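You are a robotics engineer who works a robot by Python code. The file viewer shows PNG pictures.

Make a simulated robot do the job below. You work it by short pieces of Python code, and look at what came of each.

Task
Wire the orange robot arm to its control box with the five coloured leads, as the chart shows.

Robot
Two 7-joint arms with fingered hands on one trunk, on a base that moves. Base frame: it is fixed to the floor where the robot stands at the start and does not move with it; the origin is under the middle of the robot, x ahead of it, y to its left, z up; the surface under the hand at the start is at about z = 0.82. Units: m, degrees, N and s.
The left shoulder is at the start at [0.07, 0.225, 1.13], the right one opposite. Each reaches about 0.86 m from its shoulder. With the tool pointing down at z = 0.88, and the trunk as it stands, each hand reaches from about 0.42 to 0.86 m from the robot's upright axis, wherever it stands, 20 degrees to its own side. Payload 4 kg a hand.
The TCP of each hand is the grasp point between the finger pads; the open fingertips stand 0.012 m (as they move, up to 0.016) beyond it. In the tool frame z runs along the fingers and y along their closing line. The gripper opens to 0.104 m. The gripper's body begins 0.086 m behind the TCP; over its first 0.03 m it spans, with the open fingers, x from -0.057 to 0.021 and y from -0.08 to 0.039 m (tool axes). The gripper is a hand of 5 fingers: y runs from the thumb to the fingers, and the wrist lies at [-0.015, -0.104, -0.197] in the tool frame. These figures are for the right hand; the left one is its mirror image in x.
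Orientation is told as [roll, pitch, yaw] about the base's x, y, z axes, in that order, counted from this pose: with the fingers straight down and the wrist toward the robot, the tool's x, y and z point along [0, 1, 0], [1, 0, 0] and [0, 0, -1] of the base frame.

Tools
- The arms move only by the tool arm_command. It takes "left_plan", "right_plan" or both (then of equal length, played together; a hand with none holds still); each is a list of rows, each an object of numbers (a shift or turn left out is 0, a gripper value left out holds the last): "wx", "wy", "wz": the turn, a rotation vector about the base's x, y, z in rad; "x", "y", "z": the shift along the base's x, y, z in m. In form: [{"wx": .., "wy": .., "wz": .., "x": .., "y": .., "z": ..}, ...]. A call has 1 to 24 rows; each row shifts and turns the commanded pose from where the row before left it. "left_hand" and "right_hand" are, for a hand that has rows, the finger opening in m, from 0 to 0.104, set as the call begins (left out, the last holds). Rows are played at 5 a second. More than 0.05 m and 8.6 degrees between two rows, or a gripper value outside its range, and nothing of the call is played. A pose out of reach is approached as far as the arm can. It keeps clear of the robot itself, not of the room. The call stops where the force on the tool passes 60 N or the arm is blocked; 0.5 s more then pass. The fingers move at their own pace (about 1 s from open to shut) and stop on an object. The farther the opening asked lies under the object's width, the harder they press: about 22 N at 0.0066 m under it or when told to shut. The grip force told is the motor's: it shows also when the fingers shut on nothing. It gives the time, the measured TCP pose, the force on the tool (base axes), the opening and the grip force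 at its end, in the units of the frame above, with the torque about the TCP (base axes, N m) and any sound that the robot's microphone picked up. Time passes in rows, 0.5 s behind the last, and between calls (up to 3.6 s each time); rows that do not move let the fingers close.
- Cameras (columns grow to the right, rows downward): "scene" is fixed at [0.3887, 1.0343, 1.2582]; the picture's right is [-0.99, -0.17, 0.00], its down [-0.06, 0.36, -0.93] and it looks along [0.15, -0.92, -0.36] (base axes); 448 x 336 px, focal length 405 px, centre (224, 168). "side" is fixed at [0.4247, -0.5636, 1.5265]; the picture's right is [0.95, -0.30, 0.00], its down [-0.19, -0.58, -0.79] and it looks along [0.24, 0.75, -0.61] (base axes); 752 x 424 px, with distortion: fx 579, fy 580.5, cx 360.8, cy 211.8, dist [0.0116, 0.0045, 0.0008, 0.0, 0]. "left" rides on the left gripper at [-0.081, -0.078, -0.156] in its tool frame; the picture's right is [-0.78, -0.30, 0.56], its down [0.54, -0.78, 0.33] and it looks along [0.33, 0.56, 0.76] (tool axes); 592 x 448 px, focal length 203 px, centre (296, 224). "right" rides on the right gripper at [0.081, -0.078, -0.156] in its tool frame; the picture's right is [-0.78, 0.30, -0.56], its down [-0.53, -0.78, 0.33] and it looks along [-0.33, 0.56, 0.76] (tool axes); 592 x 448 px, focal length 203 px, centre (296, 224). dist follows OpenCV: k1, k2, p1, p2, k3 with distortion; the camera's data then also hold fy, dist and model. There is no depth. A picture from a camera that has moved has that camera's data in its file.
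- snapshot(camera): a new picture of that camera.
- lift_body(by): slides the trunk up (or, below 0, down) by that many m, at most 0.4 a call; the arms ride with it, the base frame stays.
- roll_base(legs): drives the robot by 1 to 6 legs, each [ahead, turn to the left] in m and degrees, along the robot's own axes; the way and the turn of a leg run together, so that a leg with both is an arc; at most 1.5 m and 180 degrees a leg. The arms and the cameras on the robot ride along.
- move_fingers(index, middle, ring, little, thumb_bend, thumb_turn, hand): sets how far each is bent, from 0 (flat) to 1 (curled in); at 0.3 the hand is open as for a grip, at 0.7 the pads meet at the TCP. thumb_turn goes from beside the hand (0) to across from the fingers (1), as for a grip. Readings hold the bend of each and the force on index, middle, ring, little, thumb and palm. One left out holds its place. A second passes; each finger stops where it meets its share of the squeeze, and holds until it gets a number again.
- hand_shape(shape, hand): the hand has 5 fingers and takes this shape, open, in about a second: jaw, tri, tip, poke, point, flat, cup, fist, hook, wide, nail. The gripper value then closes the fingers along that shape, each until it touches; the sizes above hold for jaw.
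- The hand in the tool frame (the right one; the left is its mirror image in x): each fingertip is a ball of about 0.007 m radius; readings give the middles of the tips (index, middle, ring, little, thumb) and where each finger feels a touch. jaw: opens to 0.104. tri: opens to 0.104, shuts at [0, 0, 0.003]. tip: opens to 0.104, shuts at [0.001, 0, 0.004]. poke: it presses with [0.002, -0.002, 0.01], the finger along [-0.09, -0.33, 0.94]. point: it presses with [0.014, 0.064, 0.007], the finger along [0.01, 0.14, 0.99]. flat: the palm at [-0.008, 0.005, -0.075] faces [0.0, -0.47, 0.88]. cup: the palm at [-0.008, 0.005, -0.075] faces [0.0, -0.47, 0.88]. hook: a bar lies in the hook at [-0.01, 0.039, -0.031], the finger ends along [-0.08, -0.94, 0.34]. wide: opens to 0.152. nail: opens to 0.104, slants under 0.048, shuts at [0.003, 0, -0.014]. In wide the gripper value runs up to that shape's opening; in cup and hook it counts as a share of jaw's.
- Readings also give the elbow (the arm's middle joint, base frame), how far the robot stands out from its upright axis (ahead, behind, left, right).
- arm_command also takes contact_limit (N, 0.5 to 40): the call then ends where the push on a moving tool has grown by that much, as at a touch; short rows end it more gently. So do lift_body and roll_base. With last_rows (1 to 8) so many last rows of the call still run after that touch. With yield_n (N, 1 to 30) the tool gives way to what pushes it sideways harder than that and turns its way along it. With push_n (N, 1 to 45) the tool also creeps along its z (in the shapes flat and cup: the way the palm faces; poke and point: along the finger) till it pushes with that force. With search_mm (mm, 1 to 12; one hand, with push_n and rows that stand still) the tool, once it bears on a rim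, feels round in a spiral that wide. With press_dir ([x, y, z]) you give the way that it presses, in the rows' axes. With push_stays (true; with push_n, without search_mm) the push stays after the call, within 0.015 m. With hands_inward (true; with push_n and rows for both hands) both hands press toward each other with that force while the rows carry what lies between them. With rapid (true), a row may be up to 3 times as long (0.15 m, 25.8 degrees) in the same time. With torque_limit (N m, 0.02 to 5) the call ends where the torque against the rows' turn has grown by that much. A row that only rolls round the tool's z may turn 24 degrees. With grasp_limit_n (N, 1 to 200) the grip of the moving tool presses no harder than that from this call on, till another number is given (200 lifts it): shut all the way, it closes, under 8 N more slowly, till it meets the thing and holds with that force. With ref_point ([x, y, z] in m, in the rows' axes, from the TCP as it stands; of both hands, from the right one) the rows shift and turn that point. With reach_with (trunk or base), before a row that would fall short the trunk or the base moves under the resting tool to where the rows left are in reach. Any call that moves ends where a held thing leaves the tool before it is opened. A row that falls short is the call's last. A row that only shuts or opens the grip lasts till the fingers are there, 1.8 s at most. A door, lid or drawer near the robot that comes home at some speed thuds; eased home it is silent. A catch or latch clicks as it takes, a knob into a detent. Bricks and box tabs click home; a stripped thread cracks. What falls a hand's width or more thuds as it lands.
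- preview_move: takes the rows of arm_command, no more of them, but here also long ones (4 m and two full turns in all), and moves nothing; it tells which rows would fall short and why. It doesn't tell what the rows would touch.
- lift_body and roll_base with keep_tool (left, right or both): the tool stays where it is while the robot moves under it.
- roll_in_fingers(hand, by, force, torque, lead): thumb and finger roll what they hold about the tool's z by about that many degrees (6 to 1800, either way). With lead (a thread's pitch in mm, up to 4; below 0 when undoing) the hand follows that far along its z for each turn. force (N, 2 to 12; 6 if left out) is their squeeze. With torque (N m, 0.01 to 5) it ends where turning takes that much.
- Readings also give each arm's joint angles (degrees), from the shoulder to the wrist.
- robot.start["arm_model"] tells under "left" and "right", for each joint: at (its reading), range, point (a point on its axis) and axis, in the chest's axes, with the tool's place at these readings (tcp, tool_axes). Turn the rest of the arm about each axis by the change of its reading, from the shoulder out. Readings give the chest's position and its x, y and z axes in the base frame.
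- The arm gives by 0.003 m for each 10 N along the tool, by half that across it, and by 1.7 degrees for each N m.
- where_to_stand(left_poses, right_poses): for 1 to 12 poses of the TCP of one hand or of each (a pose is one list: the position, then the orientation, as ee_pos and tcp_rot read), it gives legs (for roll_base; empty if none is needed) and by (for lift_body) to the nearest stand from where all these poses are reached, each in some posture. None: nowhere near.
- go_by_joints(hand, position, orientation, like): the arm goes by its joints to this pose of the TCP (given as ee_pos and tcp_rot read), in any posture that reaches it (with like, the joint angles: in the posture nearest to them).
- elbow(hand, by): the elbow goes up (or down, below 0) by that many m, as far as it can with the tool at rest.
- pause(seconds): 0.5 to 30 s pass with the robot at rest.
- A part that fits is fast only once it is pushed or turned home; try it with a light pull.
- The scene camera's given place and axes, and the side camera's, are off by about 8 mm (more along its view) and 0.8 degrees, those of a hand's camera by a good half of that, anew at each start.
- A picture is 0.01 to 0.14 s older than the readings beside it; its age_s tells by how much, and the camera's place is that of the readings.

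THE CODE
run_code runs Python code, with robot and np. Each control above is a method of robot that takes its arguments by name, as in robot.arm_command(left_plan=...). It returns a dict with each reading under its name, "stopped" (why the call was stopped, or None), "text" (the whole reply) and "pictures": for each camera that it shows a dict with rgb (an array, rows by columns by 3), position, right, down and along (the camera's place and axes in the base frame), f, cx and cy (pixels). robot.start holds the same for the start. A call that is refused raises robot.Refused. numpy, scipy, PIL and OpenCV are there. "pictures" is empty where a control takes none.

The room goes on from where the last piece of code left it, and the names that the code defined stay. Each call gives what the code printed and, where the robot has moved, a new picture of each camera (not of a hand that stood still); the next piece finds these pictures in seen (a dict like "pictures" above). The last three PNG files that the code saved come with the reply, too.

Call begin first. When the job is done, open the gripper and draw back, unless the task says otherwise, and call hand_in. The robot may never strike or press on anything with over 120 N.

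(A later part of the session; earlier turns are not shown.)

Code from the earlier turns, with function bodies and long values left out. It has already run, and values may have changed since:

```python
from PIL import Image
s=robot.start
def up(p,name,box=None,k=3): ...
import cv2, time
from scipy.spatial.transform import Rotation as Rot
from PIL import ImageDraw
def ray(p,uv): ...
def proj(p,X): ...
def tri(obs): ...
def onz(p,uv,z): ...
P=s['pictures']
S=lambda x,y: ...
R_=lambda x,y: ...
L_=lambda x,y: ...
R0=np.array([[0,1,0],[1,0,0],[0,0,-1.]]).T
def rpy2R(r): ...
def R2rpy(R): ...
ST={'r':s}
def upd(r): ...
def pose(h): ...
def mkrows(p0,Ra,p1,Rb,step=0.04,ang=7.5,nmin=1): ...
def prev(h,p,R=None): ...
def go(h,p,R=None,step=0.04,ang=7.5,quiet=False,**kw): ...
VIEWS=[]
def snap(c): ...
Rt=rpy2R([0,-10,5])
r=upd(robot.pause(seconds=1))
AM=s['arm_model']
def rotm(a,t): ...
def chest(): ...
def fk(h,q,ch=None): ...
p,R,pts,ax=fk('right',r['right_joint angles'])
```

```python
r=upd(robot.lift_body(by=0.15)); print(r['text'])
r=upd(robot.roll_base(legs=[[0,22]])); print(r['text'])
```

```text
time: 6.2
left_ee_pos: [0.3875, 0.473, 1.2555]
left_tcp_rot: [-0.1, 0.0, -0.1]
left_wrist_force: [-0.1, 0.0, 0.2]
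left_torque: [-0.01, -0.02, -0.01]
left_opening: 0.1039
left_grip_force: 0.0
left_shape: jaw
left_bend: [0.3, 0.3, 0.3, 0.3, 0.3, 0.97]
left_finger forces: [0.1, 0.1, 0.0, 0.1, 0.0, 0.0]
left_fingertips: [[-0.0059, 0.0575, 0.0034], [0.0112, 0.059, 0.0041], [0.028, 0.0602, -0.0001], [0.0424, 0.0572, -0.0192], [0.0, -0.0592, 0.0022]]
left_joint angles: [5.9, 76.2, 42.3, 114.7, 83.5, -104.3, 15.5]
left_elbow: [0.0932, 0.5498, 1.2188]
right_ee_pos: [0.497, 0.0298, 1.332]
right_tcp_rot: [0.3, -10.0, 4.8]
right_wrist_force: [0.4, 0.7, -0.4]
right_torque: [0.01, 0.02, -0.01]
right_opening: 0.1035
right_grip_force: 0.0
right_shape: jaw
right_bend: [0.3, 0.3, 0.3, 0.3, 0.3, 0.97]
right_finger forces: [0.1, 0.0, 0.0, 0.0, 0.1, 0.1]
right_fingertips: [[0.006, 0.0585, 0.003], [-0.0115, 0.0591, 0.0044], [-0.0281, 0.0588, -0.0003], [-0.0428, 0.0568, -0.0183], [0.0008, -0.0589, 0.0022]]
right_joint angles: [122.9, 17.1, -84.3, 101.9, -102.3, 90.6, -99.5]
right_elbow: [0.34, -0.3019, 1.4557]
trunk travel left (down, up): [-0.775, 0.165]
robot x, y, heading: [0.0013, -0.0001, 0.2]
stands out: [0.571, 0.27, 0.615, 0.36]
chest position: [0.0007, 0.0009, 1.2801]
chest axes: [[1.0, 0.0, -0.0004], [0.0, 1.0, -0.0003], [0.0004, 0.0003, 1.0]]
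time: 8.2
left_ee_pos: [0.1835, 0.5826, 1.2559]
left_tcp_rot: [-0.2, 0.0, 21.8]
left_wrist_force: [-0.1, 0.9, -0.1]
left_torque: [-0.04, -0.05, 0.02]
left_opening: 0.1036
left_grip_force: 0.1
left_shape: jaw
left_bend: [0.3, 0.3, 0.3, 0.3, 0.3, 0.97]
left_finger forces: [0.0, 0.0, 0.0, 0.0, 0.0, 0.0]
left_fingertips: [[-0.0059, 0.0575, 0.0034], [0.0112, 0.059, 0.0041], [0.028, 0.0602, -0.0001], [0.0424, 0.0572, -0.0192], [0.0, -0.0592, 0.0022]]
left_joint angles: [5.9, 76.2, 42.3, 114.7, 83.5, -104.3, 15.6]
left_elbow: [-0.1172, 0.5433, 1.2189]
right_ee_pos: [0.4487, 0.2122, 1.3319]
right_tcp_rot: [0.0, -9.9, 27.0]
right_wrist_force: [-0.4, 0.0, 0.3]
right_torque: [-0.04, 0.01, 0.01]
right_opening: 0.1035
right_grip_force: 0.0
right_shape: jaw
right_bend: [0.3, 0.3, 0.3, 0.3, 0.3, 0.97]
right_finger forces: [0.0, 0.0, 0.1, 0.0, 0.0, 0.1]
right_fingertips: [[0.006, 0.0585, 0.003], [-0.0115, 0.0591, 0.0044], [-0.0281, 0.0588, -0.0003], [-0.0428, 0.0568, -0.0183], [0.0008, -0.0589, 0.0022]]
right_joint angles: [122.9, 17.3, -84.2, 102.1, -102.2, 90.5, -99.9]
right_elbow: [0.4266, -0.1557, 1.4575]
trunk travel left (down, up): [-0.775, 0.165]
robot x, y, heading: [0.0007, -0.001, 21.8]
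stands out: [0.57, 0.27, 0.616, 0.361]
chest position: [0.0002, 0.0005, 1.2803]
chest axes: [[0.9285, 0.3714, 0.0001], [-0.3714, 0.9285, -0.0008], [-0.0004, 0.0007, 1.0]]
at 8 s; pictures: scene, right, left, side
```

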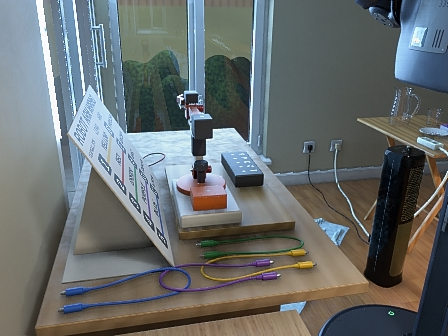

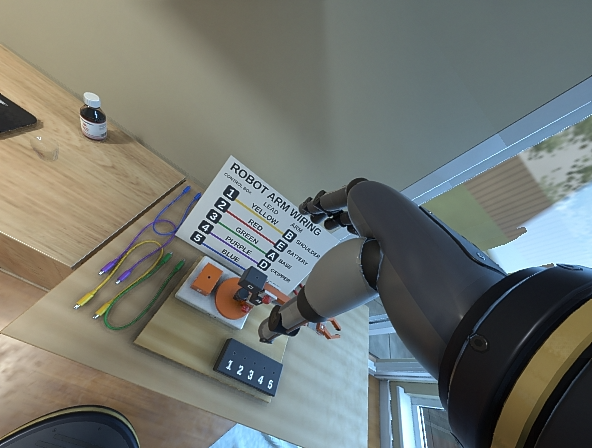

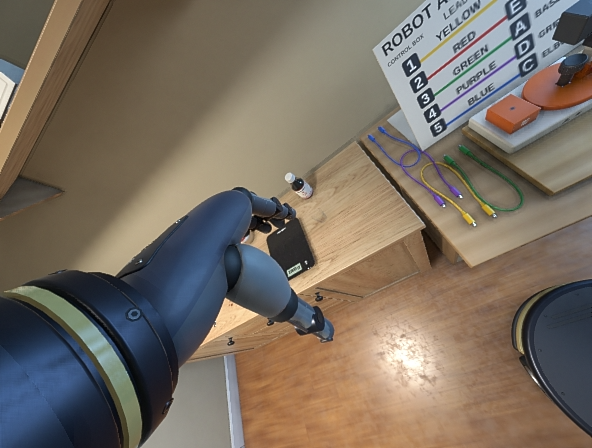

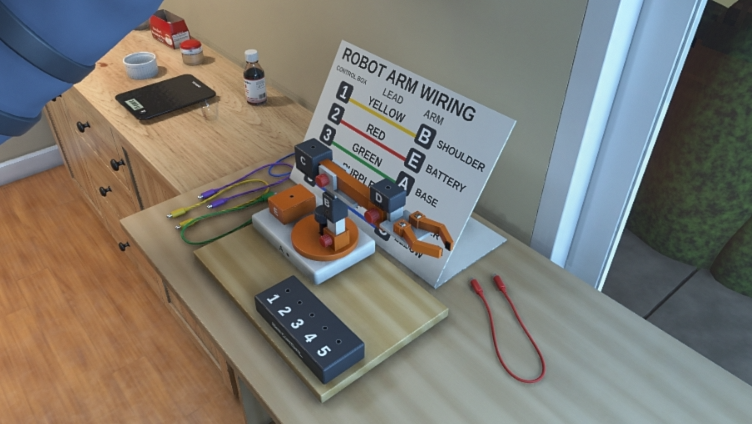

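```python
from scipy.optimize import least_squares
TH=np.radians(22.0); RT=rotm(np.array([0,0,1.]),TH)
def W(*a):
    a=np.array(a[0] if len(a)==1 else a,float); return a@RT.T
def T(a): return np.array(a,float)@RT
def unit(a): a=np.array(a,float); return a/np.linalg.norm(a)
def Rz(d): return rotm(np.array([0,0,1.]),np.radians(d))
def Ry(d): return rotm(np.array([0,1,0.]),np.radians(d))
def Rx(d): return rotm(np.array([1,0,0.]),np.radians(d))
def ori(yaw=0,side=0,pitch=0):
    # table-frame yaw; side: roll about the closing line (tool y), + = fingers point toward +v at yaw 0; pitch about the v axis
    return RT@Rz(yaw)@Ry(pitch)@Rx(side)@R0
def ik(h,p,R,q0=None,ch=None,wmid=0.002):
    m=AM[h]; rg=np.array(m['range']); q0=np.array(ST['r'][h+'_joint angles'] if q0 is None else q0,float)
    q0=np.clip(q0,rg[:,0]+1,rg[:,1]-1)
    def f(q):
        a,b,pts,_=fk(h,q,ch)
        return np.r_[(a-p)*10,Rot.from_matrix(b@R.T).as_rotvec()*2,wmid*((q-rg.mean(1))/(rg[:,1]-rg[:,0])*2)**3*3]
    o=least_squares(f,q0,bounds=(rg[:,0],rg[:,1]),x_scale=30,max_nfev=60)
    a,b,pts,_=fk(h,o.x,ch)
    return o.x,np.linalg.norm(a-p)*1000+np.degrees(Rot.from_matrix(b@R.T).magnitude()),np.min(np.minimum(o.x-rg[:,0],rg[:,1]-o.x)),pts
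def ikp(name,h,p,R,q0=None,ch=None):
    q,e,mg,pts=ik(h,p,R,q0,ch)
    print(name,h,'q',q.round(0),'err %.1f margin %.0f'%(e,mg),'elbow',T(pts[3]).round(2),'wrist',T(pts[5]).round(2)); return q
for n,X in dict(s1=[0.5073,0.0731,0.882],s5=[0.5554,-0.0453,0.8815],C=[0.5839,0.1976,1.0469],D=[0.653,0.0366,1.0697],E=[0.5549,0.2693,0.9088],A=[0.5223,0.1737,0.8605]).items(): print(n,T(X))
for hh in (1.13,1.28):
  ch=(np.array([0,0,hh]),RT)
  print('trunk',hh)
  for yaw in (0,45,90):
    for side in (-45,0,45,70,-70):
        ikp('yaw %d side %d'%(yaw,side),'right',W(0.5,-0.18,0.9),ori(yaw,side),ch=ch)
```

```text
s1 [ 0.4977 -0.1223  0.882 ]
s5 [ 0.498  -0.2501  0.8815]
C [ 0.6154 -0.0355  1.0469]
D [ 0.6192 -0.2107  1.0697]
E [0.6154 0.0418 0.9088]
A [ 0.5493 -0.0346  0.8605]
trunk 1.13
yaw 0 side -45 right q [ 111.   16. -128.  115. -120.   96.  -95.] err 0.0 margin 19 elbow [ 0.37 -0.3   1.23] wrist [ 0.4  -0.05  1.05]
yaw 0 side 0 right q [  91.   54.  -98.  126. -130.   74. -101.] err 0.0 margin 18 elbow [ 0.28 -0.48  1.13] wrist [ 0.4  -0.19  1.1 ]
yaw 0 side 45 right q [  61.   74.  -77.  120. -110.   26. -114.] err 0.0 margin 24 elbow [ 0.17 -0.54  1.08] wrist [ 0.4  -0.33  1.03]
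yaw 0 side 70 right q [  85.   73. -118.  111. -137.  -16.  -73.] err 0.0 margin 27 elbow [ 0.18 -0.53  1.11] wrist [ 0.4  -0.37  0.95]
yaw 0 side -70 right q [ 109.   -3. -139.  105. -114.  106. -100.] err 0.0 margin 8 elbow [ 0.39 -0.2   1.22] wrist [0.4  0.   0.98]
yaw 45 side -45 right q [  96.   48. -115.  135. -159.   77. -136.] err 0.0 margin 5 elbow [ 0.31 -0.46  1.15] wrist [ 0.34 -0.16  1.05]
yaw 45 side 0 right q [  87.   62.  -92.  117. -102.   50. -167.] err 0.0 margin 5 elbow [ 0.24 -0.51  1.12] wrist [ 0.44 -0.26  1.1 ]
yaw 45 side 45 right q [  35.   35.  -15.   94.  -90.   92. -172.] err 24.0 margin 0 elbow [ 0.24 -0.41  0.92] wrist [ 0.51 -0.35  1.05]
yaw 45 side 70 right q [  32.   17.    6.   76.  -90.  110. -172.] err 18.2 margin 0 elbow [ 0.26 -0.33  0.88] wrist [ 0.55 -0.39  0.97]
yaw 45 side -70 right q [ 111.   14. -147.  133. -164.   98. -109.] err 3.9 margin 0 elbow [ 0.38 -0.29  1.23] wrist [ 0.3  -0.12  0.98]
yaw 90 side -45 right q [ 120.   62. -143.  128. -155.   13. -172.] err 0.0 margin 0 elbow [ 0.22 -0.51  1.2 ] wrist [ 0.37 -0.28  1.05]
yaw 90 side 0 right q [ 126.   44. -147.  122. -110.   15. -172.] err 63.7 margin 0 elbow [ 0.28 -0.44  1.26] wrist [ 0.41 -0.23  1.08]
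yaw 90 side 45 right q [  47.   27.  -24.   85.  -82.  115. -172.] err 110.6 margin 0 elbow [ 0.3  -0.37  0.94] wrist [ 0.56 -0.28  1.08]
yaw 90 side 70 right q [  48.   26.  -29.   67.  -66.  115. -172.] err 92.2 margin 0 elbow [ 0.3  -0.36  0.94] wrist [ 0.6  -0.31  0.99]
yaw 90 side -70 right q [ 112.   65. -133.  132. -164.   23. -172.] err 39.6 margin 0 elbow [ 0.21 -0.52  1.18] wrist [ 0.35 -0.27  1.05]
trunk 1.28
yaw 0 side -45 right q [  88.   13. -132.  102. -136.   95.  -89.] err 0.0 margin 15 elbow [ 0.39 -0.28  1.26] wrist [ 0.4  -0.05  1.05]
yaw 0 side 0 right q [  79.   48. -113.  116. -152.   61.  -88.] err 0.0 margin 12 elbow [ 0.3  -0.46  1.23] wrist [ 0.4  -0.19  1.1 ]
yaw 0 side 45 right q [  38.   63.  -71.  104. -119.   13. -122.] err 0.0 margin 40 elbow [ 0.18 -0.51  1.15] wrist [ 0.4  -0.33  1.03]
yaw 0 side 70 right q [  60.   59. -112.   89. -128.  -31.  -90.] err 0.0 margin 35 elbow [ 0.23 -0.5   1.18] wrist [ 0.4  -0.37  0.95]
yaw 0 side -70 right q [  82.   -2. -140.   86. -132.  108. -100.] err 0.0 margin 7 elbow [ 0.39 -0.2   1.22] wrist [0.4  0.   0.98]
yaw 45 side -45 right q [  99.   19. -147.  118. -164.   72. -102.] err 15.6 margin 0 elbow [ 0.38 -0.32  1.31] wrist [ 0.35 -0.14  1.06]
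yaw 45 side 0 right q [  81.   55. -113.  107. -121.   28. -157.] err 0.0 margin 15 elbow [ 0.27 -0.48  1.24] wrist [ 0.44 -0.26  1.1 ]
yaw 45 side 45 right q [  36.   49.  -49.   93.  -90.   58. -172.] err 48.8 margin 0 elbow [ 0.22 -0.46  1.1 ] wrist [ 0.48 -0.31  1.08]
yaw 45 side 70 right q [  23.   26.  -10.   76.  -90.   89. -172.] err 65.4 margin 0 elbow [ 0.2  -0.37  1.01] wrist [ 0.51 -0.36  1.02]
yaw 45 side -70 right q [  87.    7. -147.  111. -164.   99. -107.] err 23.9 margin 0 elbow [ 0.4  -0.26  1.25] wrist [ 0.32 -0.08  1.  ]
yaw 90 side -45 right q [  85.   58. -124.  112. -164.   11. -172.] err 15.7 margin 0 elbow [ 0.26 -0.49  1.25] wrist [ 0.4  -0.28  1.07]
yaw 90 side 0 right q [ 103.   40. -147.  107. -124.    2. -172.] err 42.0 margin 0 elbow [ 0.33 -0.43  1.32] wrist [ 0.43 -0.26  1.09]
yaw 90 side 45 right q [  66.   45.  -84.   97.  -90.   65. -172.] err 122.2 margin 0 elbow [ 0.3  -0.44  1.18] wrist [ 0.5  -0.21  1.13]
yaw 90 side 70 right q [  37.   21.  -21.   65.  -87.  115. -172.] err 144.4 margin 0 elbow [ 0.27 -0.34  1.04] wrist [ 0.58 -0.3   1.05]
yaw 90 side -70 right q [  89.   55. -125.  115. -164.   19. -172.] err 64.3 margin 0 elbow [ 0.27 -0.49  1.26] wrist [ 0.4  -0.26  1.09]
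at 8 s; pictures: none, as the robot has not moved
```

```python
rng=np.random.default_rng(0)
def ikm(name,h,p,R,ch=None,n=10,show=3):
    rg=np.array(AM[h]['range']); out=[]
    for i in range(n):
        q0=rg[:,0]+(rg[:,1]-rg[:,0])*rng.uniform(0.15,0.85,7)
        q,e,mg,pts=ik(h,p,R,q0,ch,wmid=0.005)
        if e<2 and not any(np.abs(q-o[0]).max()<15 for o in out): out.append((q,mg,pts))
    out.sort(key=lambda o:-o[1])
    for q,mg,pts in out[:show]: print(name,h,'q',q.round(0),'margin %.0f'%mg,'elbow',T(pts[3]).round(2),'wrist',T(pts[5]).round(2))
    if not out: print(name,'none')
    return out
t0=time.time()
ch=(np.array([0,0,1.2]),RT)
for yaw in (-45,0,45,90):
    for side in (-60,0,45,70):
        ikm('yaw %d side %d'%(yaw,side),'right',W(0.5,-0.18,0.9),ori(yaw,side),ch=ch,n=8,show=2)
print(time.time()-t0)
```

```text
yaw -45 side -60 none
yaw -45 side 0 right q [  84.   37. -102.  115.   48. -100.  125.] margin 15 elbow [ 0.34 -0.41  1.17] wrist [ 0.42 -0.12  1.1 ]
yaw -45 side 45 right q [ -2.  23. -16. 131.  -4. -71.  89.] margin 13 elbow [ 0.08 -0.35  0.89] wrist [ 0.32 -0.21  1.03]
yaw -45 side 45 right q [ 19.  51. -48. 131.  -2. -72. 125.] margin 13 elbow [ 0.15 -0.47  1.  ] wrist [ 0.32 -0.21  1.03]
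yaw -45 side 70 right q [-17.  17.  -7. 125.  -3. -32.  94.] margin 19 elbow [-0.   -0.32  0.89] wrist [ 0.29 -0.24  0.95]
yaw -45 side 70 right q [ -5.  45. -32. 125. -30. -42. 147.] margin 19 elbow [ 0.06 -0.45  0.96] wrist [ 0.29 -0.24  0.95]
yaw 0 side -60 right q [ 13.  -6. -33. 103. -64. -96.  -8.] margin 17 elbow [ 0.16 -0.18  0.89] wrist [ 0.4  -0.02  1.01]
yaw 0 side -60 right q [  96.    6. -133.  103.   53. -106.   83.] margin 9 elbow [ 0.4  -0.25  1.22] wrist [ 0.4  -0.02  1.01]
yaw 0 side 0 right q [ 64.  53. -80. 123.  36. -76.  73.] margin 21 elbow [ 0.26 -0.48  1.11] wrist [ 0.4  -0.19  1.1 ]
yaw 0 side 0 right q [  77.   53.  -96.  123. -142.   71. -100.] margin 21 elbow [ 0.28 -0.48  1.15] wrist [ 0.4  -0.19  1.1 ]
yaw 0 side 45 right q [  5.  31.  -2. 114.  60. -64.  31.] margin 30 elbow [ 0.11 -0.4   0.92] wrist [ 0.4  -0.33  1.03]
yaw 0 side 45 right q [  9.  50. -19. 114.  66. -46.  42.] margin 30 elbow [ 0.12 -0.47  0.99] wrist [ 0.4  -0.33  1.03]
yaw 0 side 70 right q [ -0.  30.   0. 102.  91. -52.  15.] margin 42 elbow [ 0.09 -0.39  0.91] wrist [ 0.4  -0.37  0.95]
yaw 0 side 70 right q [  5.  51. -22. 102. 115. -30.   7.] margin 42 elbow [ 0.11 -0.48  0.99] wrist [ 0.4  -0.37  0.95]
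yaw 45 side -60 right q [  3.  21. -34. 128. -26. -69. -25.] margin 16 elbow [ 0.1  -0.33  0.89] wrist [ 0.31 -0.14  1.01]
yaw 45 side -60 right q [ 18.  36. -52. 128. -23. -78.  -5.] margin 16 elbow [ 0.17 -0.41  0.94] wrist [ 0.31 -0.14  1.01]
yaw 45 side 0 right q [ 27.  40. -25. 114.  56. -78.  -6.] margin 30 elbow [ 0.2  -0.43  0.98] wrist [ 0.44 -0.26  1.1 ]
yaw 45 side 0 right q [ 50.  57. -60. 114.  65. -57.   7.] margin 30 elbow [ 0.23 -0.49  1.08] wrist [ 0.44 -0.26  1.1 ]
yaw 45 side 45 right q [ 39.  45. -39.  82. 108. -74. -16.] margin 41 elbow [ 0.23 -0.45  1.02] wrist [ 0.53 -0.36  1.03]
yaw 45 side 45 right q [ 75.  54. -99.  82. -34.  53. 147.] margin 25 elbow [ 0.27 -0.48  1.14] wrist [ 0.53 -0.36  1.03]
yaw 45 side 70 right q [ 68.  46. -99.  60. -11.  74. 142.] margin 30 elbow [ 0.3  -0.45  1.1 ] wrist [ 0.56 -0.39  0.95]
yaw 45 side 70 right q [ 38.  35. -33.  60. 120. -89. -17.] margin 26 elbow [ 0.25 -0.41  0.99] wrist [ 0.56 -0.39  0.95]
yaw 90 side -60 right q [ 21.  65. -51. 125.  22. -20. -35.] margin 19 elbow [ 0.14 -0.52  1.06] wrist [ 0.34 -0.28  1.01]
yaw 90 side -60 right q [  -6.   29.   -5.  125. -126.   49.   86.] margin 19 elbow [ 0.06 -0.39  0.91] wrist [ 0.34 -0.28  1.01]
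yaw 90 side 0 right q [ 66.  52. -74.  95. -75.  64. 124.] margin 48 elbow [ 0.27 -0.47  1.12] wrist [ 0.51 -0.28  1.1 ]
yaw 90 side 0 right q [ 58.  51. -64.  95. 100. -69. -55.] margin 46 elbow [ 0.26 -0.47  1.09] wrist [ 0.51 -0.28  1.1 ]
yaw 90 side 45 right q [  69.   27.  -78.   44.  125. -104.  -56.] margin 11 elbow [ 0.36 -0.36  1.1 ] wrist [ 0.65 -0.28  1.03]
yaw 90 side 45 right q [ 88. -10. 134.  44.  75. 112.  79.] margin 3 elbow [ 0.4  -0.18  1.18] wrist [ 0.65 -0.28  1.03]
yaw 90 side 70 none
20.53190588951111
at 8 s; pictures: none, as the robot has not moved
```

```python
pt=W(0.48,-0.28,1.22); Rt=ori(35,10,-15)
q=ikp('t','right',pt,Rt,q0=[40,45,-40,110,70,-70,10])
try:
    r=upd(robot.go_by_joints(hand='right',position=pt.tolist(),orientation=R2rpy(Rt).tolist(),like=q.tolist())); print(r['text'])
except robot.Refused as e: print('refused',e)
```

```text
t right q [ 50.  77. -26. 115. 103. -64.   1.] err 0.0 margin 29 elbow [ 0.14 -0.55  1.24] wrist [ 0.38 -0.41  1.38]
time: 13.6
left_ee_pos: [0.1841, 0.5819, 1.2578]
left_tcp_rot: [-0.2, 0.0, 21.8]
left_wrist_force: [0.7, 0.6, 0.1]
left_torque: [-0.01, -0.03, -0.05]
left_opening: 0.1036
left_grip_force: 0.0
left_shape: jaw
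left_bend: [0.3, 0.3, 0.3, 0.3, 0.3, 0.97]
left_finger forces: [0.0, 0.0, 0.0, 0.1, 0.1, 0.1]
left_fingertips: [[-0.0059, 0.0575, 0.0034], [0.0112, 0.059, 0.0041], [0.028, 0.0602, -0.0001], [0.0424, 0.0572, -0.0192], [0.0, -0.0592, 0.0022]]
left_joint angles: [5.9, 76.2, 42.3, 114.7, 83.5, -104.3, 15.6]
left_elbow: [-0.1172, 0.5433, 1.2189]
right_ee_pos: [0.5498, -0.0799, 1.2203]
right_tcp_rot: [9.8, -15.2, 57.1]
right_wrist_force: [-0.5, -0.5, 0.7]
right_torque: [0.01, -0.02, -0.01]
right_opening: 0.1035
right_grip_force: 0.0
right_shape: jaw
right_bend: [0.3, 0.3, 0.3, 0.3, 0.3, 0.97]
right_finger forces: [0.1, 0.0, 0.1, 0.0, 0.0, 0.0]
right_fingertips: [[0.006, 0.0585, 0.003], [-0.0115, 0.0591, 0.0044], [-0.0281, 0.0588, -0.0003], [-0.0428, 0.0568, -0.0183], [0.0008, -0.0589, 0.0022]]
right_joint angles: [50.1, 77.5, -26.1, 115.5, 103.0, -63.6, 1.0]
right_elbow: [0.3354, -0.454, 1.2455]
trunk travel left (down, up): [-0.775, 0.165]
robot x, y, heading: [0.0007, -0.001, 21.8]
stands out: [0.56, 0.27, 0.615, 0.618]
chest position: [0.0001, 0.0009, 1.2796]
chest axes: [[0.9285, 0.3714, -0.0001], [-0.3714, 0.9285, -0.0002], [0.0, 0.0002, 1.0]]
at 14 s; pictures: scene, right, side
```

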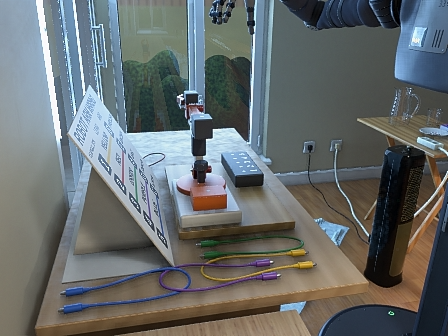

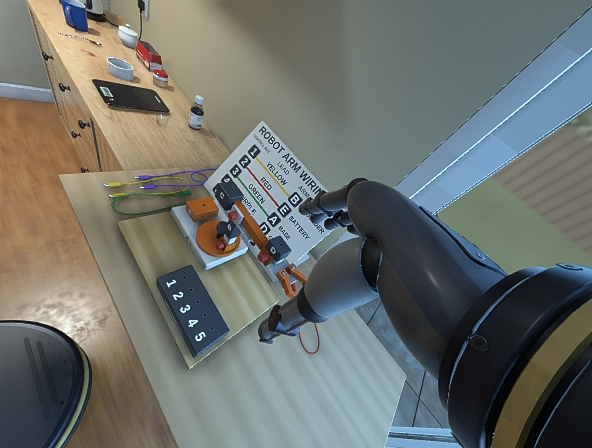

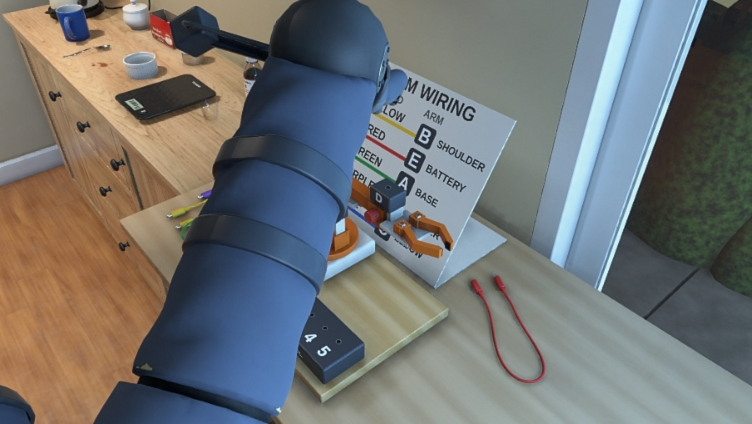

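```python
BOX=dict(table=[0.37,0.97,-1.0,0.33,0.6,0.826],counter=[0.48,0.97,0.33,1.6,0.2,0.84],board=[0.43,0.69,-0.285,0.10,0.8,0.845],cbox=[0.45,0.52,-0.277,-0.095,0.8,0.883],
 base=[0.547,0.678,-0.118,0.088,0.8,0.873],E=[0.578,0.652,0.015,0.07,0.8,0.91],turn=[0.56,0.67,-0.11,0.0,0.8,0.89],col=[0.582,0.637,-0.102,-0.025,0.8,1.0],
 Cbox=[0.592,0.64,-0.065,-0.005,0.99,1.048],arm=[0.58,0.637,-0.2,-0.06,0.99,1.045],Dbox=[0.582,0.64,-0.232,-0.185,0.99,1.071],grip=[0.585,0.655,-0.33,-0.23,1.0,1.04],wall=[0.97,1.2,-1,2,0,3],bottle=[0.74,0.86,0.45,0.6,0.8,0.97])
def sdist(X):
    X=T(X); out={}
    for k,b in BOX.items():
        lo=np.array(b[0::2]);hi=np.array(b[1::2]); d=np.maximum(lo-X,X-hi)
        out[k]=np.linalg.norm(np.maximum(d,0),axis=1)+np.minimum(d.max(1),0)
    a=np.array(CH[0]);b=np.array(CH[1]); uz=X[:,[0,2]]; t=np.clip((uz-a)@(b-a)/((b-a)@(b-a)),0,1)
    d1=np.linalg.norm(uz-a-t[:,None]*(b-a),axis=1); d2=np.maximum(0,np.maximum(CH[2][0]-X[:,1],X[:,1]-CH[2][1]))
    out['chart']=np.hypot(d1,d2)-0.003
    return out
CH=[(0.712,0.825),(0.86,1.09),(-0.237,0.17)]
def handsph(h,tips=None):
    sx=1 if h=='right' else -1
    tips=np.array(ST['r'][h+'_fingertips'] if tips is None else tips,float)*[sx,1,1]
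    w=np.array([-0.015,-0.104,-0.197]);a=np.array([0,0.602,0.7985])
    Sx=[(w,0.05,'wrist'),(w+a*0.05,0.045,'flange'),(w+a*0.09,0.036,'heel'),([0.081,-0.078,-0.156],0.024,'cam'),([0.045,-0.075,-0.157],0.012,'stalk')]
    for x in(-0.036,-0.016,0.002):
        Sx+=[([x,-0.02,-0.10],0.022,'palm'),([x,0.005,-0.08],0.021,'palm')]
    for i,x in enumerate((0.012,-0.009,-0.029,-0.047)):
        k=np.array([x,0.025,-0.06]); Sx+=[(k,0.011,'knuckle%d'%i),(tips[i],0.007,'tip%d'%i),((k+tips[i])/2+[0,0.012,0.004],0.009,'mid%d'%i)]
    k=np.array([0.005,-0.038,-0.085]); Sx+=[(k,0.017,'thumb0'),((k+tips[4])/2+[0,-0.008,0],0.011,'thumb1'),(tips[4],0.007,'thumbtip')]
    return np.array([x[0] for x in Sx])*[sx,1,1],np.array([x[1] for x in Sx]),[x[2] for x in Sx]
def bodysph(h,p,R,pts=None,tips=None):
    c,r,n=handsph(h,tips); X=c@R.T+p
    if pts is not None:
        e=[pts[3]+(pts[5]-pts[3])*t for t in(0,.2,.4,.6,.8)]+[pts[1]+(pts[3]-pts[1])*t for t in(.4,.7)]
        X=np.vstack([X,e]); r=np.r_[r,[0.065,0.06,0.055,0.052,0.05,0.065,0.065]]; n=n+['elbow']+['fore']*4+['upper']*2
    return X,r,n
def clear(h,p,R,pts=None,tips=None,skip=(),k=2):
    X,r,n=bodysph(h,p,R,pts,tips); D=sdist(X); res=[]
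    o='left' if h=='right' else 'right'
    Xo,ro,no=bodysph(o,*pose(o),fk(o,ST['r'][o+'_joint angles'])[2])
    D['other']=(np.linalg.norm(X[:,None]-Xo[None],axis=2)-ro).min(1)
    for kk,d in D.items():
        d=d-r
        d=np.where([any(x.startswith(q) for q in skip) for x in n],9,d)
        i=d.argmin(); res.append((round(float(d[i])*1000),kk,n[i]))
    return sorted(res)[:k]
def check(h,p,R,n=6,skip=(),start=None,q=None):
    p0,Ra=pose(h) if start is None else start; w=Rot.from_matrix(R@Ra.T).as_rotvec(); worst=None; mgs=[];es=[]
    for t in np.linspace(0,1,n+1)[1:]:
        pp=p0+(p-p0)*t; RR=Rot.from_rotvec(w*t).as_matrix()@Ra
        q,e,mg,pts=ik(h,pp,RR,q); c=clear(h,pp,RR,pts,skip=skip); mgs.append(mg); es.append(e)
        if worst is None or c[0][0]<worst[0][0]: worst=c+[round(t,2)]
    return worst,round(min(mgs)),round(max(es),1),q.round(0)
def sgo(h,p,R=None,minc=15,skip=(),fix=0,**kw):
    R=pose(h)[1] if R is None else R
    c=check(h,p,R,skip=skip)
    if c[0][0][0]<minc or c[2]>3: print('NOT MOVED',c); raise RuntimeError('clearance')
    r=go(h,p,R,quiet=True,**kw)
    for i in range(fix):
        if r.get('stopped'): break
        r=go(h,p,R,quiet=True)
    rep(h,p,R,c[0]); return r
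def rep(h,p=None,R=None,extra=''):
    p1,R1=pose(h); r=ST['r']
    e='' if p is None else 'err %s %.1fdeg'%((T(p1-p)*1000).round(1),np.degrees(Rot.from_matrix(R1@R.T).magnitude()))
    print(h,'T',T(p1),e,'F',T(r[h+'_wrist_force']).round(1),'open',r[h+'_opening'],'grip',r[h+'_grip_force'],'q',np.round(r[h+'_joint angles']).astype(int),extra)
def sheet(vs,name,cols=2):
    ims=[Image.fromarray(v['rgb']) if isinstance(v,dict) else v for v in vs]
    w=max(i.width for i in ims);hh=max(i.height for i in ims)
    o=Image.new('RGB',(w*cols,hh*((len(ims)+cols-1)//cols)))
    for i,im in enumerate(ims):
        o.paste(im,(w*(i%cols),hh*(i//cols)))
        if isinstance(vs[i],dict): ImageDraw.Draw(o).text((w*(i%cols)+3,hh*(i//cols)+3),str(vs[i]['id']),fill=(255,255,0))
    o.save(name)
vs=[snap('right')]
for pt,o in [((0.47,-0.25,1.08),(35,10,-15)),((0.48,-0.2,0.99),(35,10,-15)),((0.50,-0.18,0.99),(10,10,-35)),((0.49,-0.1,0.97),(15,30,-45)),((0.49,-0.08,1.05),(0,0,-25))]:
    sgo('right',W(pt),ori(*o)); vs.append(snap('right'))
sheet(vs,'a.png')
```

```text
right T [ 0.4675 -0.2485  1.0773] err [-2.5  1.5 -2.7] 0.3deg F [0.7 1.  0.4] open 0.1035 grip 0.0 q [ 30  81 -34 123  91 -39   0] [(46, 'Dbox', 'tip2'), (65, 'grip', 'tip2'), np.float64(1.0)]
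right T [ 0.4809 -0.2002  0.9926] err [ 0.9 -0.2  2.6] 0.1deg F [-0.2 -0.5 -0.8] open 0.1035 grip 0.0 q [ 27  67 -41 120  69 -37   8] [(25, 'arm', 'tip3'), (26, 'Dbox', 'tip3'), np.float64(1.0)]
right T [ 0.5012 -0.1803  0.9906] err [ 1.2 -0.3  0.6] 0.3deg F [ 0.7  0.8 -0.6] open 0.1035 grip 0.1 q [ -3  44 -20 128   5 -37  45] [(17, 'arm', 'tip2'), (19, 'Dbox', 'tip2'), np.float64(0.83)]
right T [ 0.4904 -0.1     0.9681] err [ 0.4 -0.  -1.9] 0.4deg F [0.5 0.4 0.2] open 0.1035 grip 0.0 q [  1  43 -32 114  12  -2  45] [(19, 'arm', 'tip2'), (21, 'Dbox', 'tip2'), np.float64(0.17)]
right T [ 0.4903 -0.08    1.0511] err [ 0.3 -0.   1.1] 0.3deg F [ 0.6 -0.4 -0.4] open 0.1035 grip 0.1 q [ 17  12 -38 133 -19 -90  36] [(25, 'arm', 'tip2'), (30, 'col', 'tip2'), np.float64(0.17)]
at 21 s; pictures: scene, right, side, a.png
```

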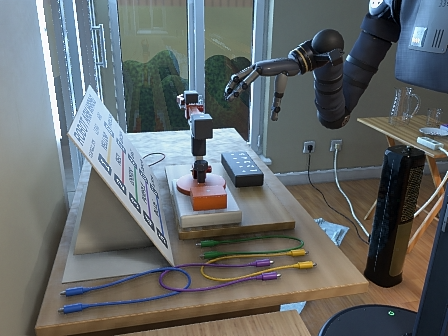

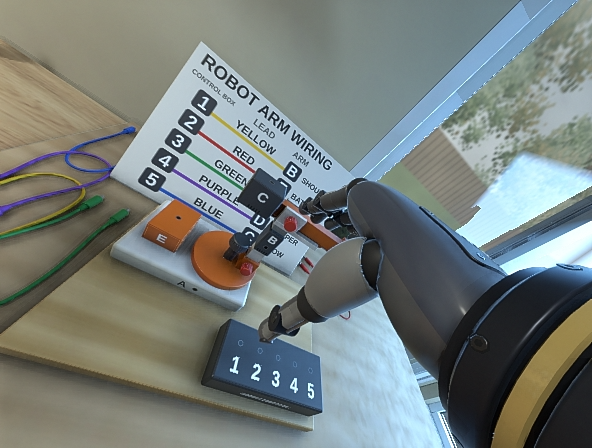

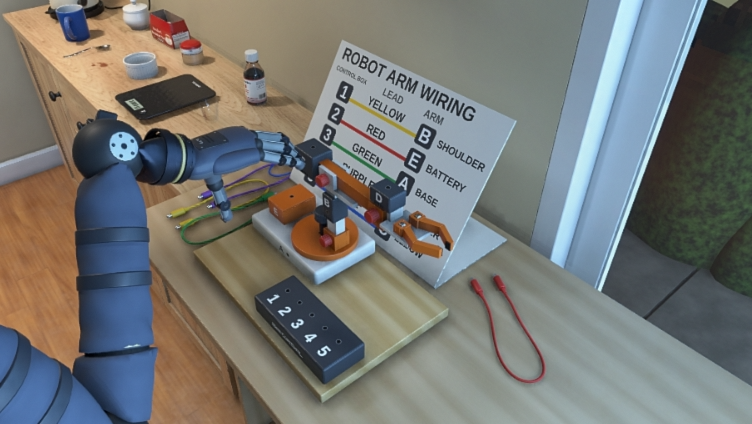

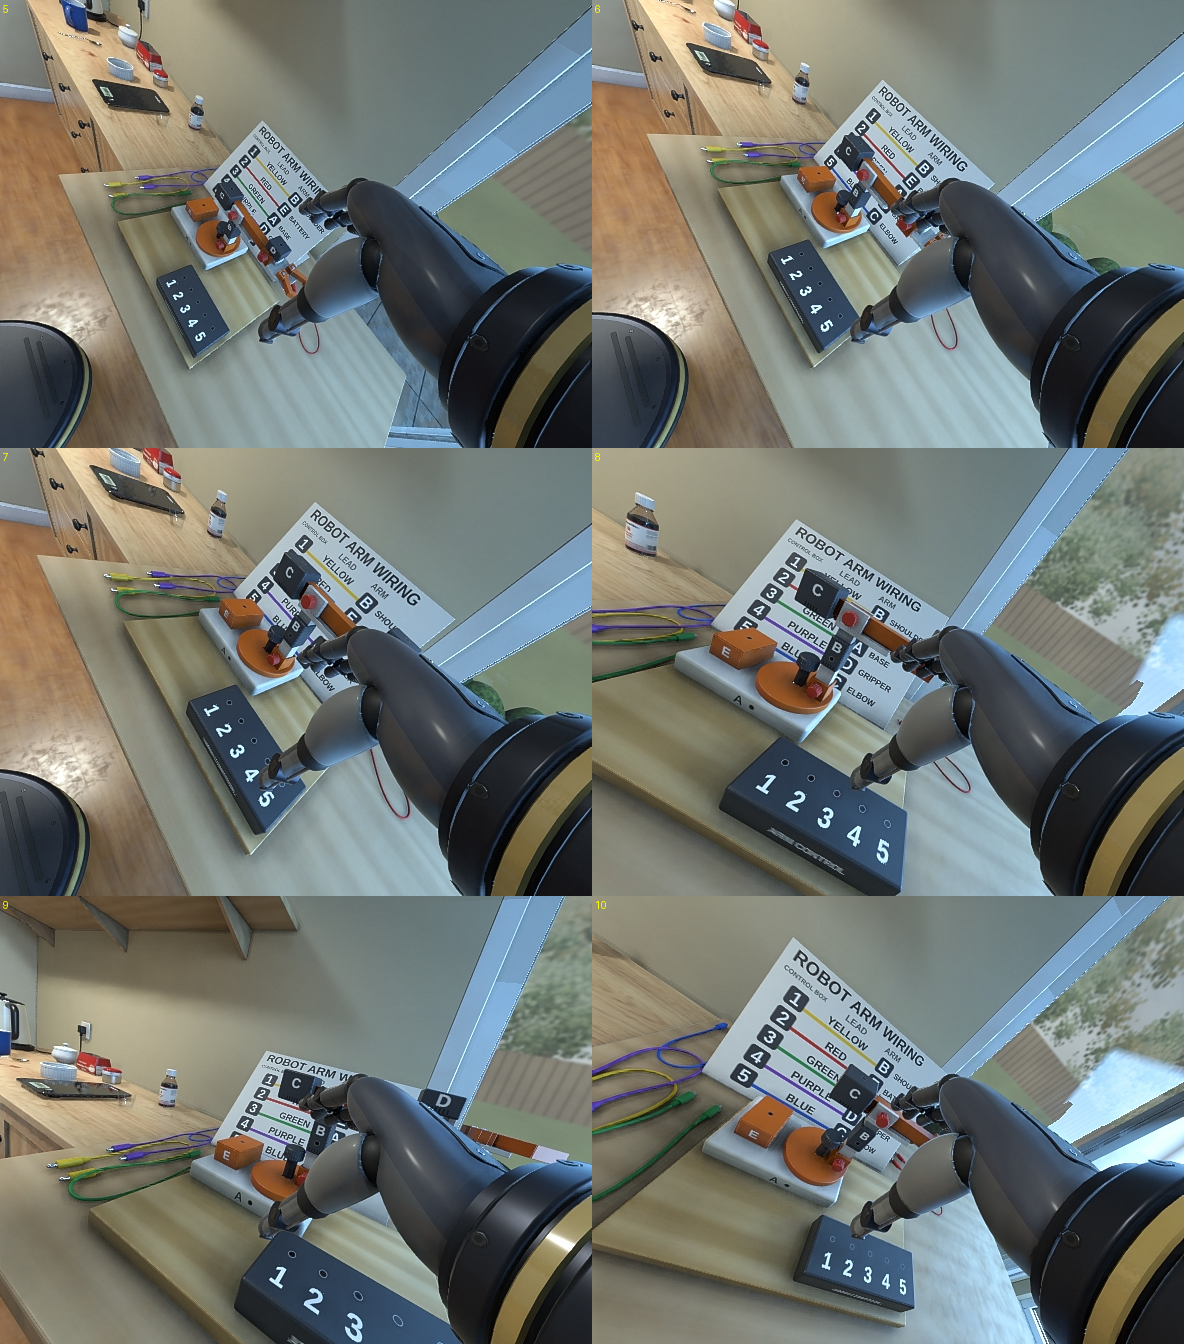

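```python
vs=[]
for pt,o in [((0.49,-0.15,1.16),(10,0,-10)),((0.60,-0.17,1.16),(10,0,0)),((0.62,-0.32,1.14),(30,10,5)),((0.62,-0.45,1.05),(10,10,0)),((0.66,-0.47,0.92),(10,15,0)),((0.5,-0.42,1.1),(25,20,-10))]:
    sgo('right',W(pt),ori(*o)); vs.append(snap('right'))
sheet(vs,'a.png')
vs=[]
for pt,o in [((0.48,0.35,1.15),(-15,-5,-5)),((0.52,0.28,1.0),(-15,-10,0)),((0.56,0.27,0.93),(-5,-10,5)),((0.52,0.16,1.0),(-20,-10,-20)),((0.48,0.06,0.97),(-15,-15,-35)),((0.53,0.1,1.14),(-10,0,0))]:
    sgo('left',W(pt),ori(*o)); vs.append(snap('left'))
sheet(vs,'b.png')
```

```text
right T [ 0.4904 -0.1511  1.1616] err [ 0.4 -1.1  1.6] 0.2deg F [-0.1  0.6  0.6] open 0.1036 grip 0.0 q [  45   23  -22  132   31 -115   33] [(47, 'arm', 'tip1'), (58, 'Cbox', 'tip0'), np.float64(0.17)]
right T [ 0.598  -0.17    1.1592] err [-2.   0.  -0.8] 0.4deg F [-0.3 -0.5 -0.1] open 0.1036 grip 0.0 q [  60   27  -32  101   41 -103   28] [(81, 'Dbox', 'tip1'), (106, 'arm', 'tip1'), np.float64(0.83)]
right T [ 0.6209 -0.3184  1.1388] err [ 0.9  1.6 -1.2] 0.1deg F [ 0.2  0.5 -0.3] open 0.1036 grip 0.2 q [ 61  37 -20  74  66 -98 -12] [(67, 'Dbox', 'tip0'), (91, 'grip', 'tip1'), np.float64(0.67)]
right T [ 0.6211 -0.4527  1.0494] err [ 1.1 -2.7 -0.6] 0.2deg F [0.1 0.5 0. ] open 0.1036 grip 0.1 q [ 44  47 -10  71  63 -80 -13] [(53, 'grip', 'tip0'), (125, 'Dbox', 'tip0'), np.float64(0.5)]
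right T [ 0.6592 -0.4688  0.92  ] err [-0.8  1.2  0. ] 0.2deg F [ 0.   0.5 -0.3] open 0.1036 grip 0.0 q [ 50  37 -11  37  64 -67 -35] [(80, 'table', 'tip1'), (103, 'grip', 'cam'), np.float64(1.0)]
right T [ 0.5005 -0.4211  1.0995] err [ 0.5 -1.1 -0.5] 0.3deg F [-0.3  0.4 -0.4] open 0.1036 grip 0.2 q [ 18  55  14  92  90 -86 -17] [(73, 'grip', 'tip0'), (171, 'Dbox', 'tip0'), np.float64(0.67)]
left T [0.4814 0.3507 1.1484] err [ 1.4  0.7 -1.6] 0.3deg F [ 0.3 -0.2 -1. ] open 0.1037 grip 0.0 q [ -2  99   6 120  91 -47  20] [(274, 'bottle', 'tip2'), (301, 'counter', 'thumbtip'), np.float64(1.0)]
left T [0.5191 0.279  1.0034] err [-0.9 -1.   3.4] 0.5deg F [0.1 0.2 0.6] open 0.1037 grip 0.1 q [-53 122  24 112  71 -17  51] [(153, 'counter', 'tip2'), (161, 'table', 'tip1'), np.float64(1.0)]
left T [0.5595 0.2711 0.9297] err [-0.5  1.1 -0.3] 0.2deg F [0.  0.1 0.2] open 0.1037 grip 0.0 q [-67 138  23  99  51 -13  90] [(81, 'counter', 'tip2'), (86, 'table', 'tip1'), np.float64(1.0)]
left T [0.5199 0.1589 1.0003] err [-0.1 -1.1  0.3] 0.1deg F [-0.8 -0.4 -0.3] open 0.1037 grip 0.1 q [-67 132  31 122 -15 -33 132] [(101, 'table', 'tip1'), (105, 'counter', 'tip2'), np.float64(0.17)]
NOT MOVED ([(75, 'Cbox', 'tip0'), (81, 'col', 'tip0'), np.float64(1.0)], 0, np.float64(61.5), array([-66., 147.,  23., 130., -29., -53., 154.]))
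Traceback (most recent call last):
  File "code10", line 8, in <module>
    sgo('left',W(pt),ori(*o)); vs.append(snap('left'))
    ~~~^^^^^^^^^^^^^^^^^^^^^^
  File "code9", line 52, in sgo
    if c[0][0][0]<minc or c[2]>3: print('NOT MOVED',c); raise RuntimeError('clearance')
                                                        ^^^^^^^^^^^^^^^^^^^^^^^^^^^^^^^
RuntimeError: clearance
at 37 s; pictures: scene, right, left, side, a.png
```

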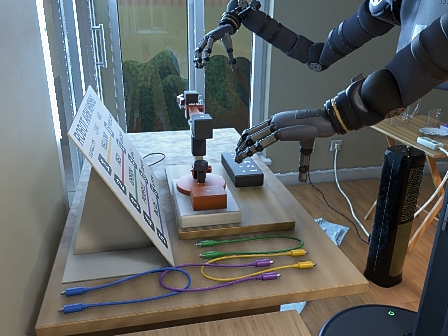

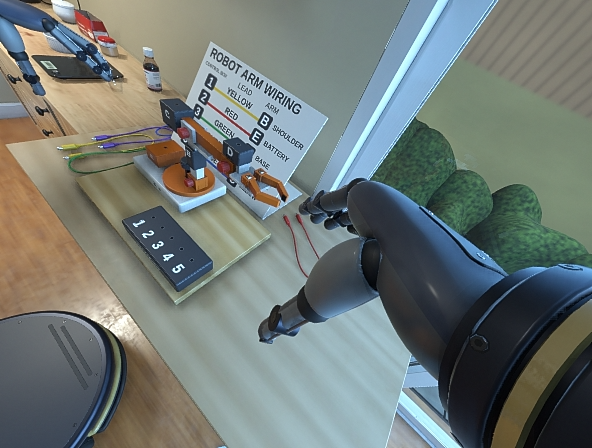

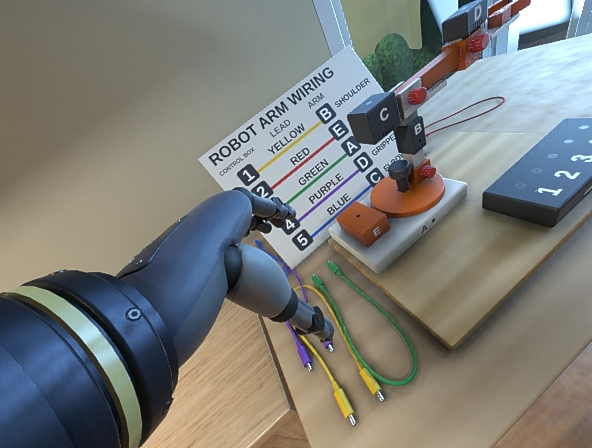

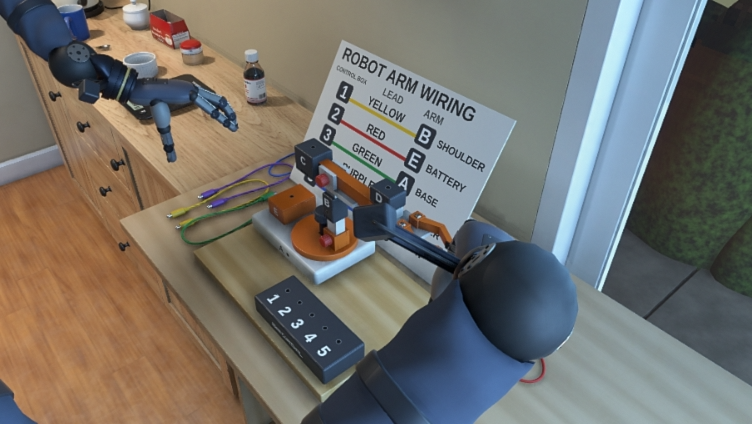

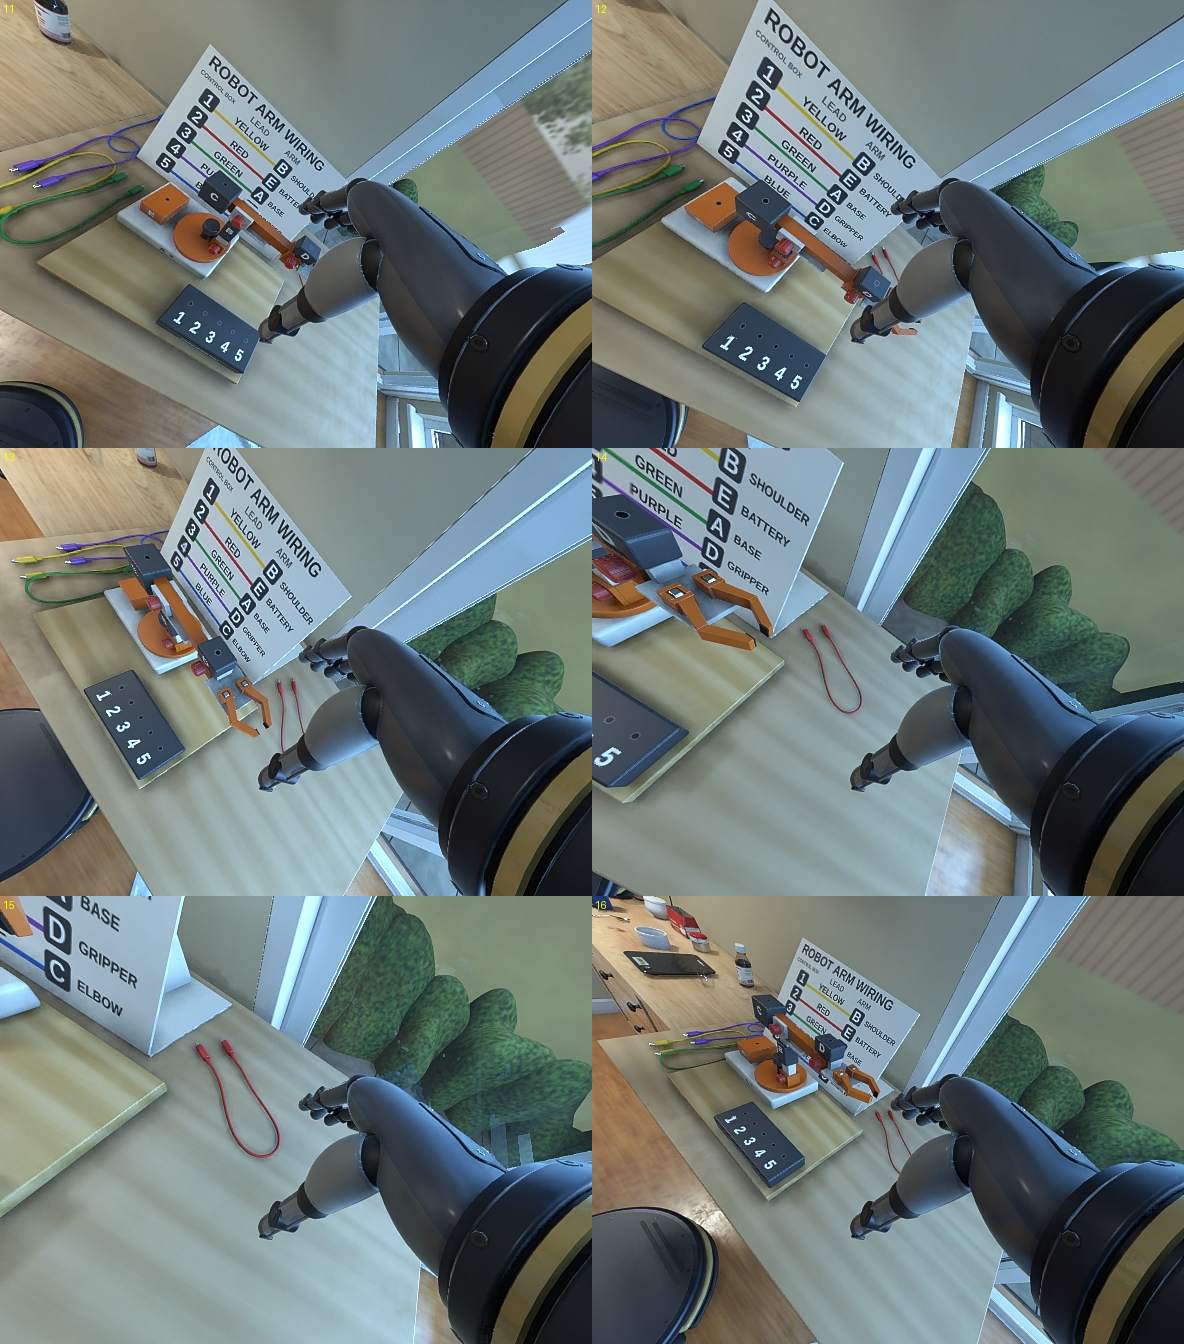

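```python
def gbj(h,p,R,q0=None):
    q,e,mg,pts=ik(h,p,R,q0,wmid=0.005)
    assert e<3,(q,e)
    r=upd(robot.go_by_joints(hand=h,position=list(map(float,p)),orientation=R2rpy(R).tolist(),like=q.tolist())); rep(h,p,R); return r
print(T(ST['r']['left_elbow']))
sgo('left',W(0.48,0.25,1.12),ori(-20,-10,-10))
r=upd(robot.elbow(hand='left',by=-0.3)); rep('left'); print(T(r['left_elbow']))
```

```text
[0.2857 0.4635 1.3567]
left T [0.4795 0.2509 1.1185] err [-0.5  0.9 -1.5] 0.2deg F [-0.6 -0.1 -0.4] open 0.1037 grip 0.1 q [-19 135  -2 127   5  -3 127] [(143, 'E', 'tip0'), (150, 'Cbox', 'tip0'), np.float64(0.17)]
left T [0.4776 0.2511 1.1192]  F [1.3 0.9 0.8] open 0.1037 grip 0.1 q [-43 101  40 127  77 -37  37] 
[0.1338 0.5463 1.3321]
at 42 s; pictures: scene, left, side
```

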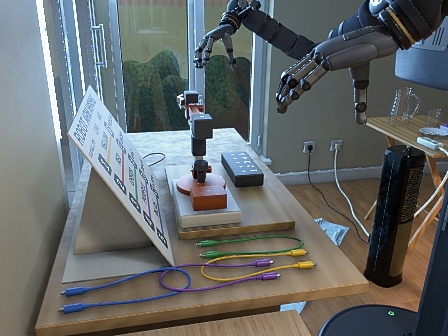

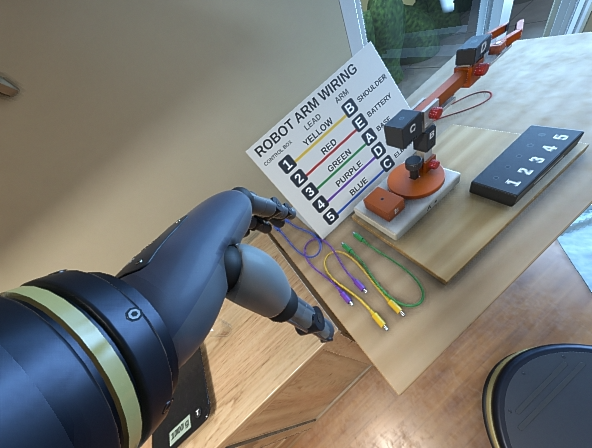

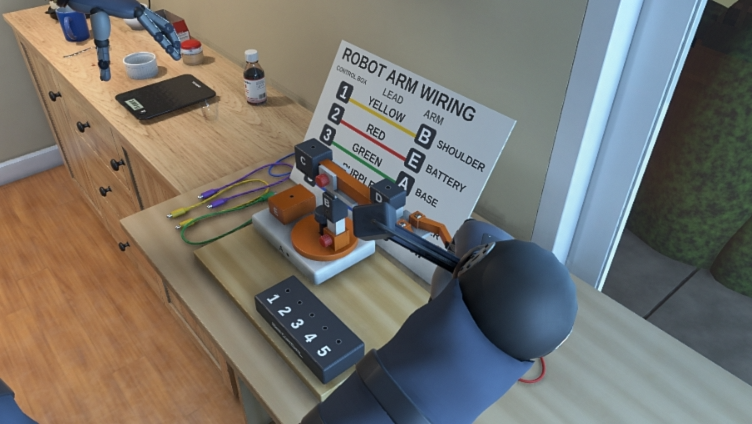

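```python
vs.append(snap('left'))
pt=W(0.52,0.25,1.08); Rt=ori(-20,-10,-15)
ikm('l','left',pt,Rt)
q=ikp('l','left',pt,Rt,q0=[20,45,-20,120,40,-70,20])
gbj('left',pt,Rt,q)
for pt,o in [((0.52,0.1,0.98),(-25,-15,-25)),((0.49,0.02,0.95),(-25,-25,-35)),((0.55,0.1,1.14),(-10,0,0))]:
    sgo('left',W(pt),ori(*o)); vs.append(snap('left'))
sheet(vs,'b.png')
```

```text
l left q [ -42.  114.   23.  121. -130.   15. -116.] margin 23 elbow [0.18 0.52 1.38] wrist [0.4  0.35 1.24]
l left q [  73.   78.  -81.  121. -115.   35. -145.] margin 23 elbow [0.16 0.54 1.26] wrist [0.4  0.35 1.24]
l left q [ 20.  59. -14. 121.  63. -59.  19.] margin 23 elbow [0.15 0.5  1.13] wrist [0.4  0.35 1.24]
l left q [ 24.  64. -21. 121.  64. -54.  22.] err 0.0 margin 23 elbow [0.15 0.52 1.16] wrist [0.4  0.35 1.24]
left T [0.519  0.2492 1.0818] err [-1.  -0.8  1.8] 0.3deg F [0.4 0.7 0.5] open 0.1037 grip 0.1 q [ 31  70 -31 121  65 -48  26] 
left T [0.5213 0.0999 0.9787] err [ 1.3 -0.1 -1.3] 0.3deg F [-0.1 -0.2  0.2] open 0.1037 grip 0.1 q [ 21  45 -40 117  35 -37  30] [(74, 'Cbox', 'tip0'), (83, 'E', 'tip1'), np.float64(1.0)]
left T [0.4928 0.02   0.9501] err [ 2.8 -0.   0.1] 0.3deg F [-0.1  0.4  0.2] open 0.1037 grip 0.0 q [ 13  36 -43 112  29 -19  27] [(43, 'Cbox', 'tip2'), (43, 'col', 'tip1'), np.float64(1.0)]
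left T [0.5454 0.1012 1.1401] err [-4.6  1.2  0.1] 0.4deg F [0.8 0.1 0.2] open 0.1037 grip 0.0 q [  59   25  -41  112   39 -107   42] [(35, 'Cbox', 'tip0'), (55, 'col', 'tip0'), np.float64(0.33)]
at 50 s; pictures: scene, left, side, b.png
```

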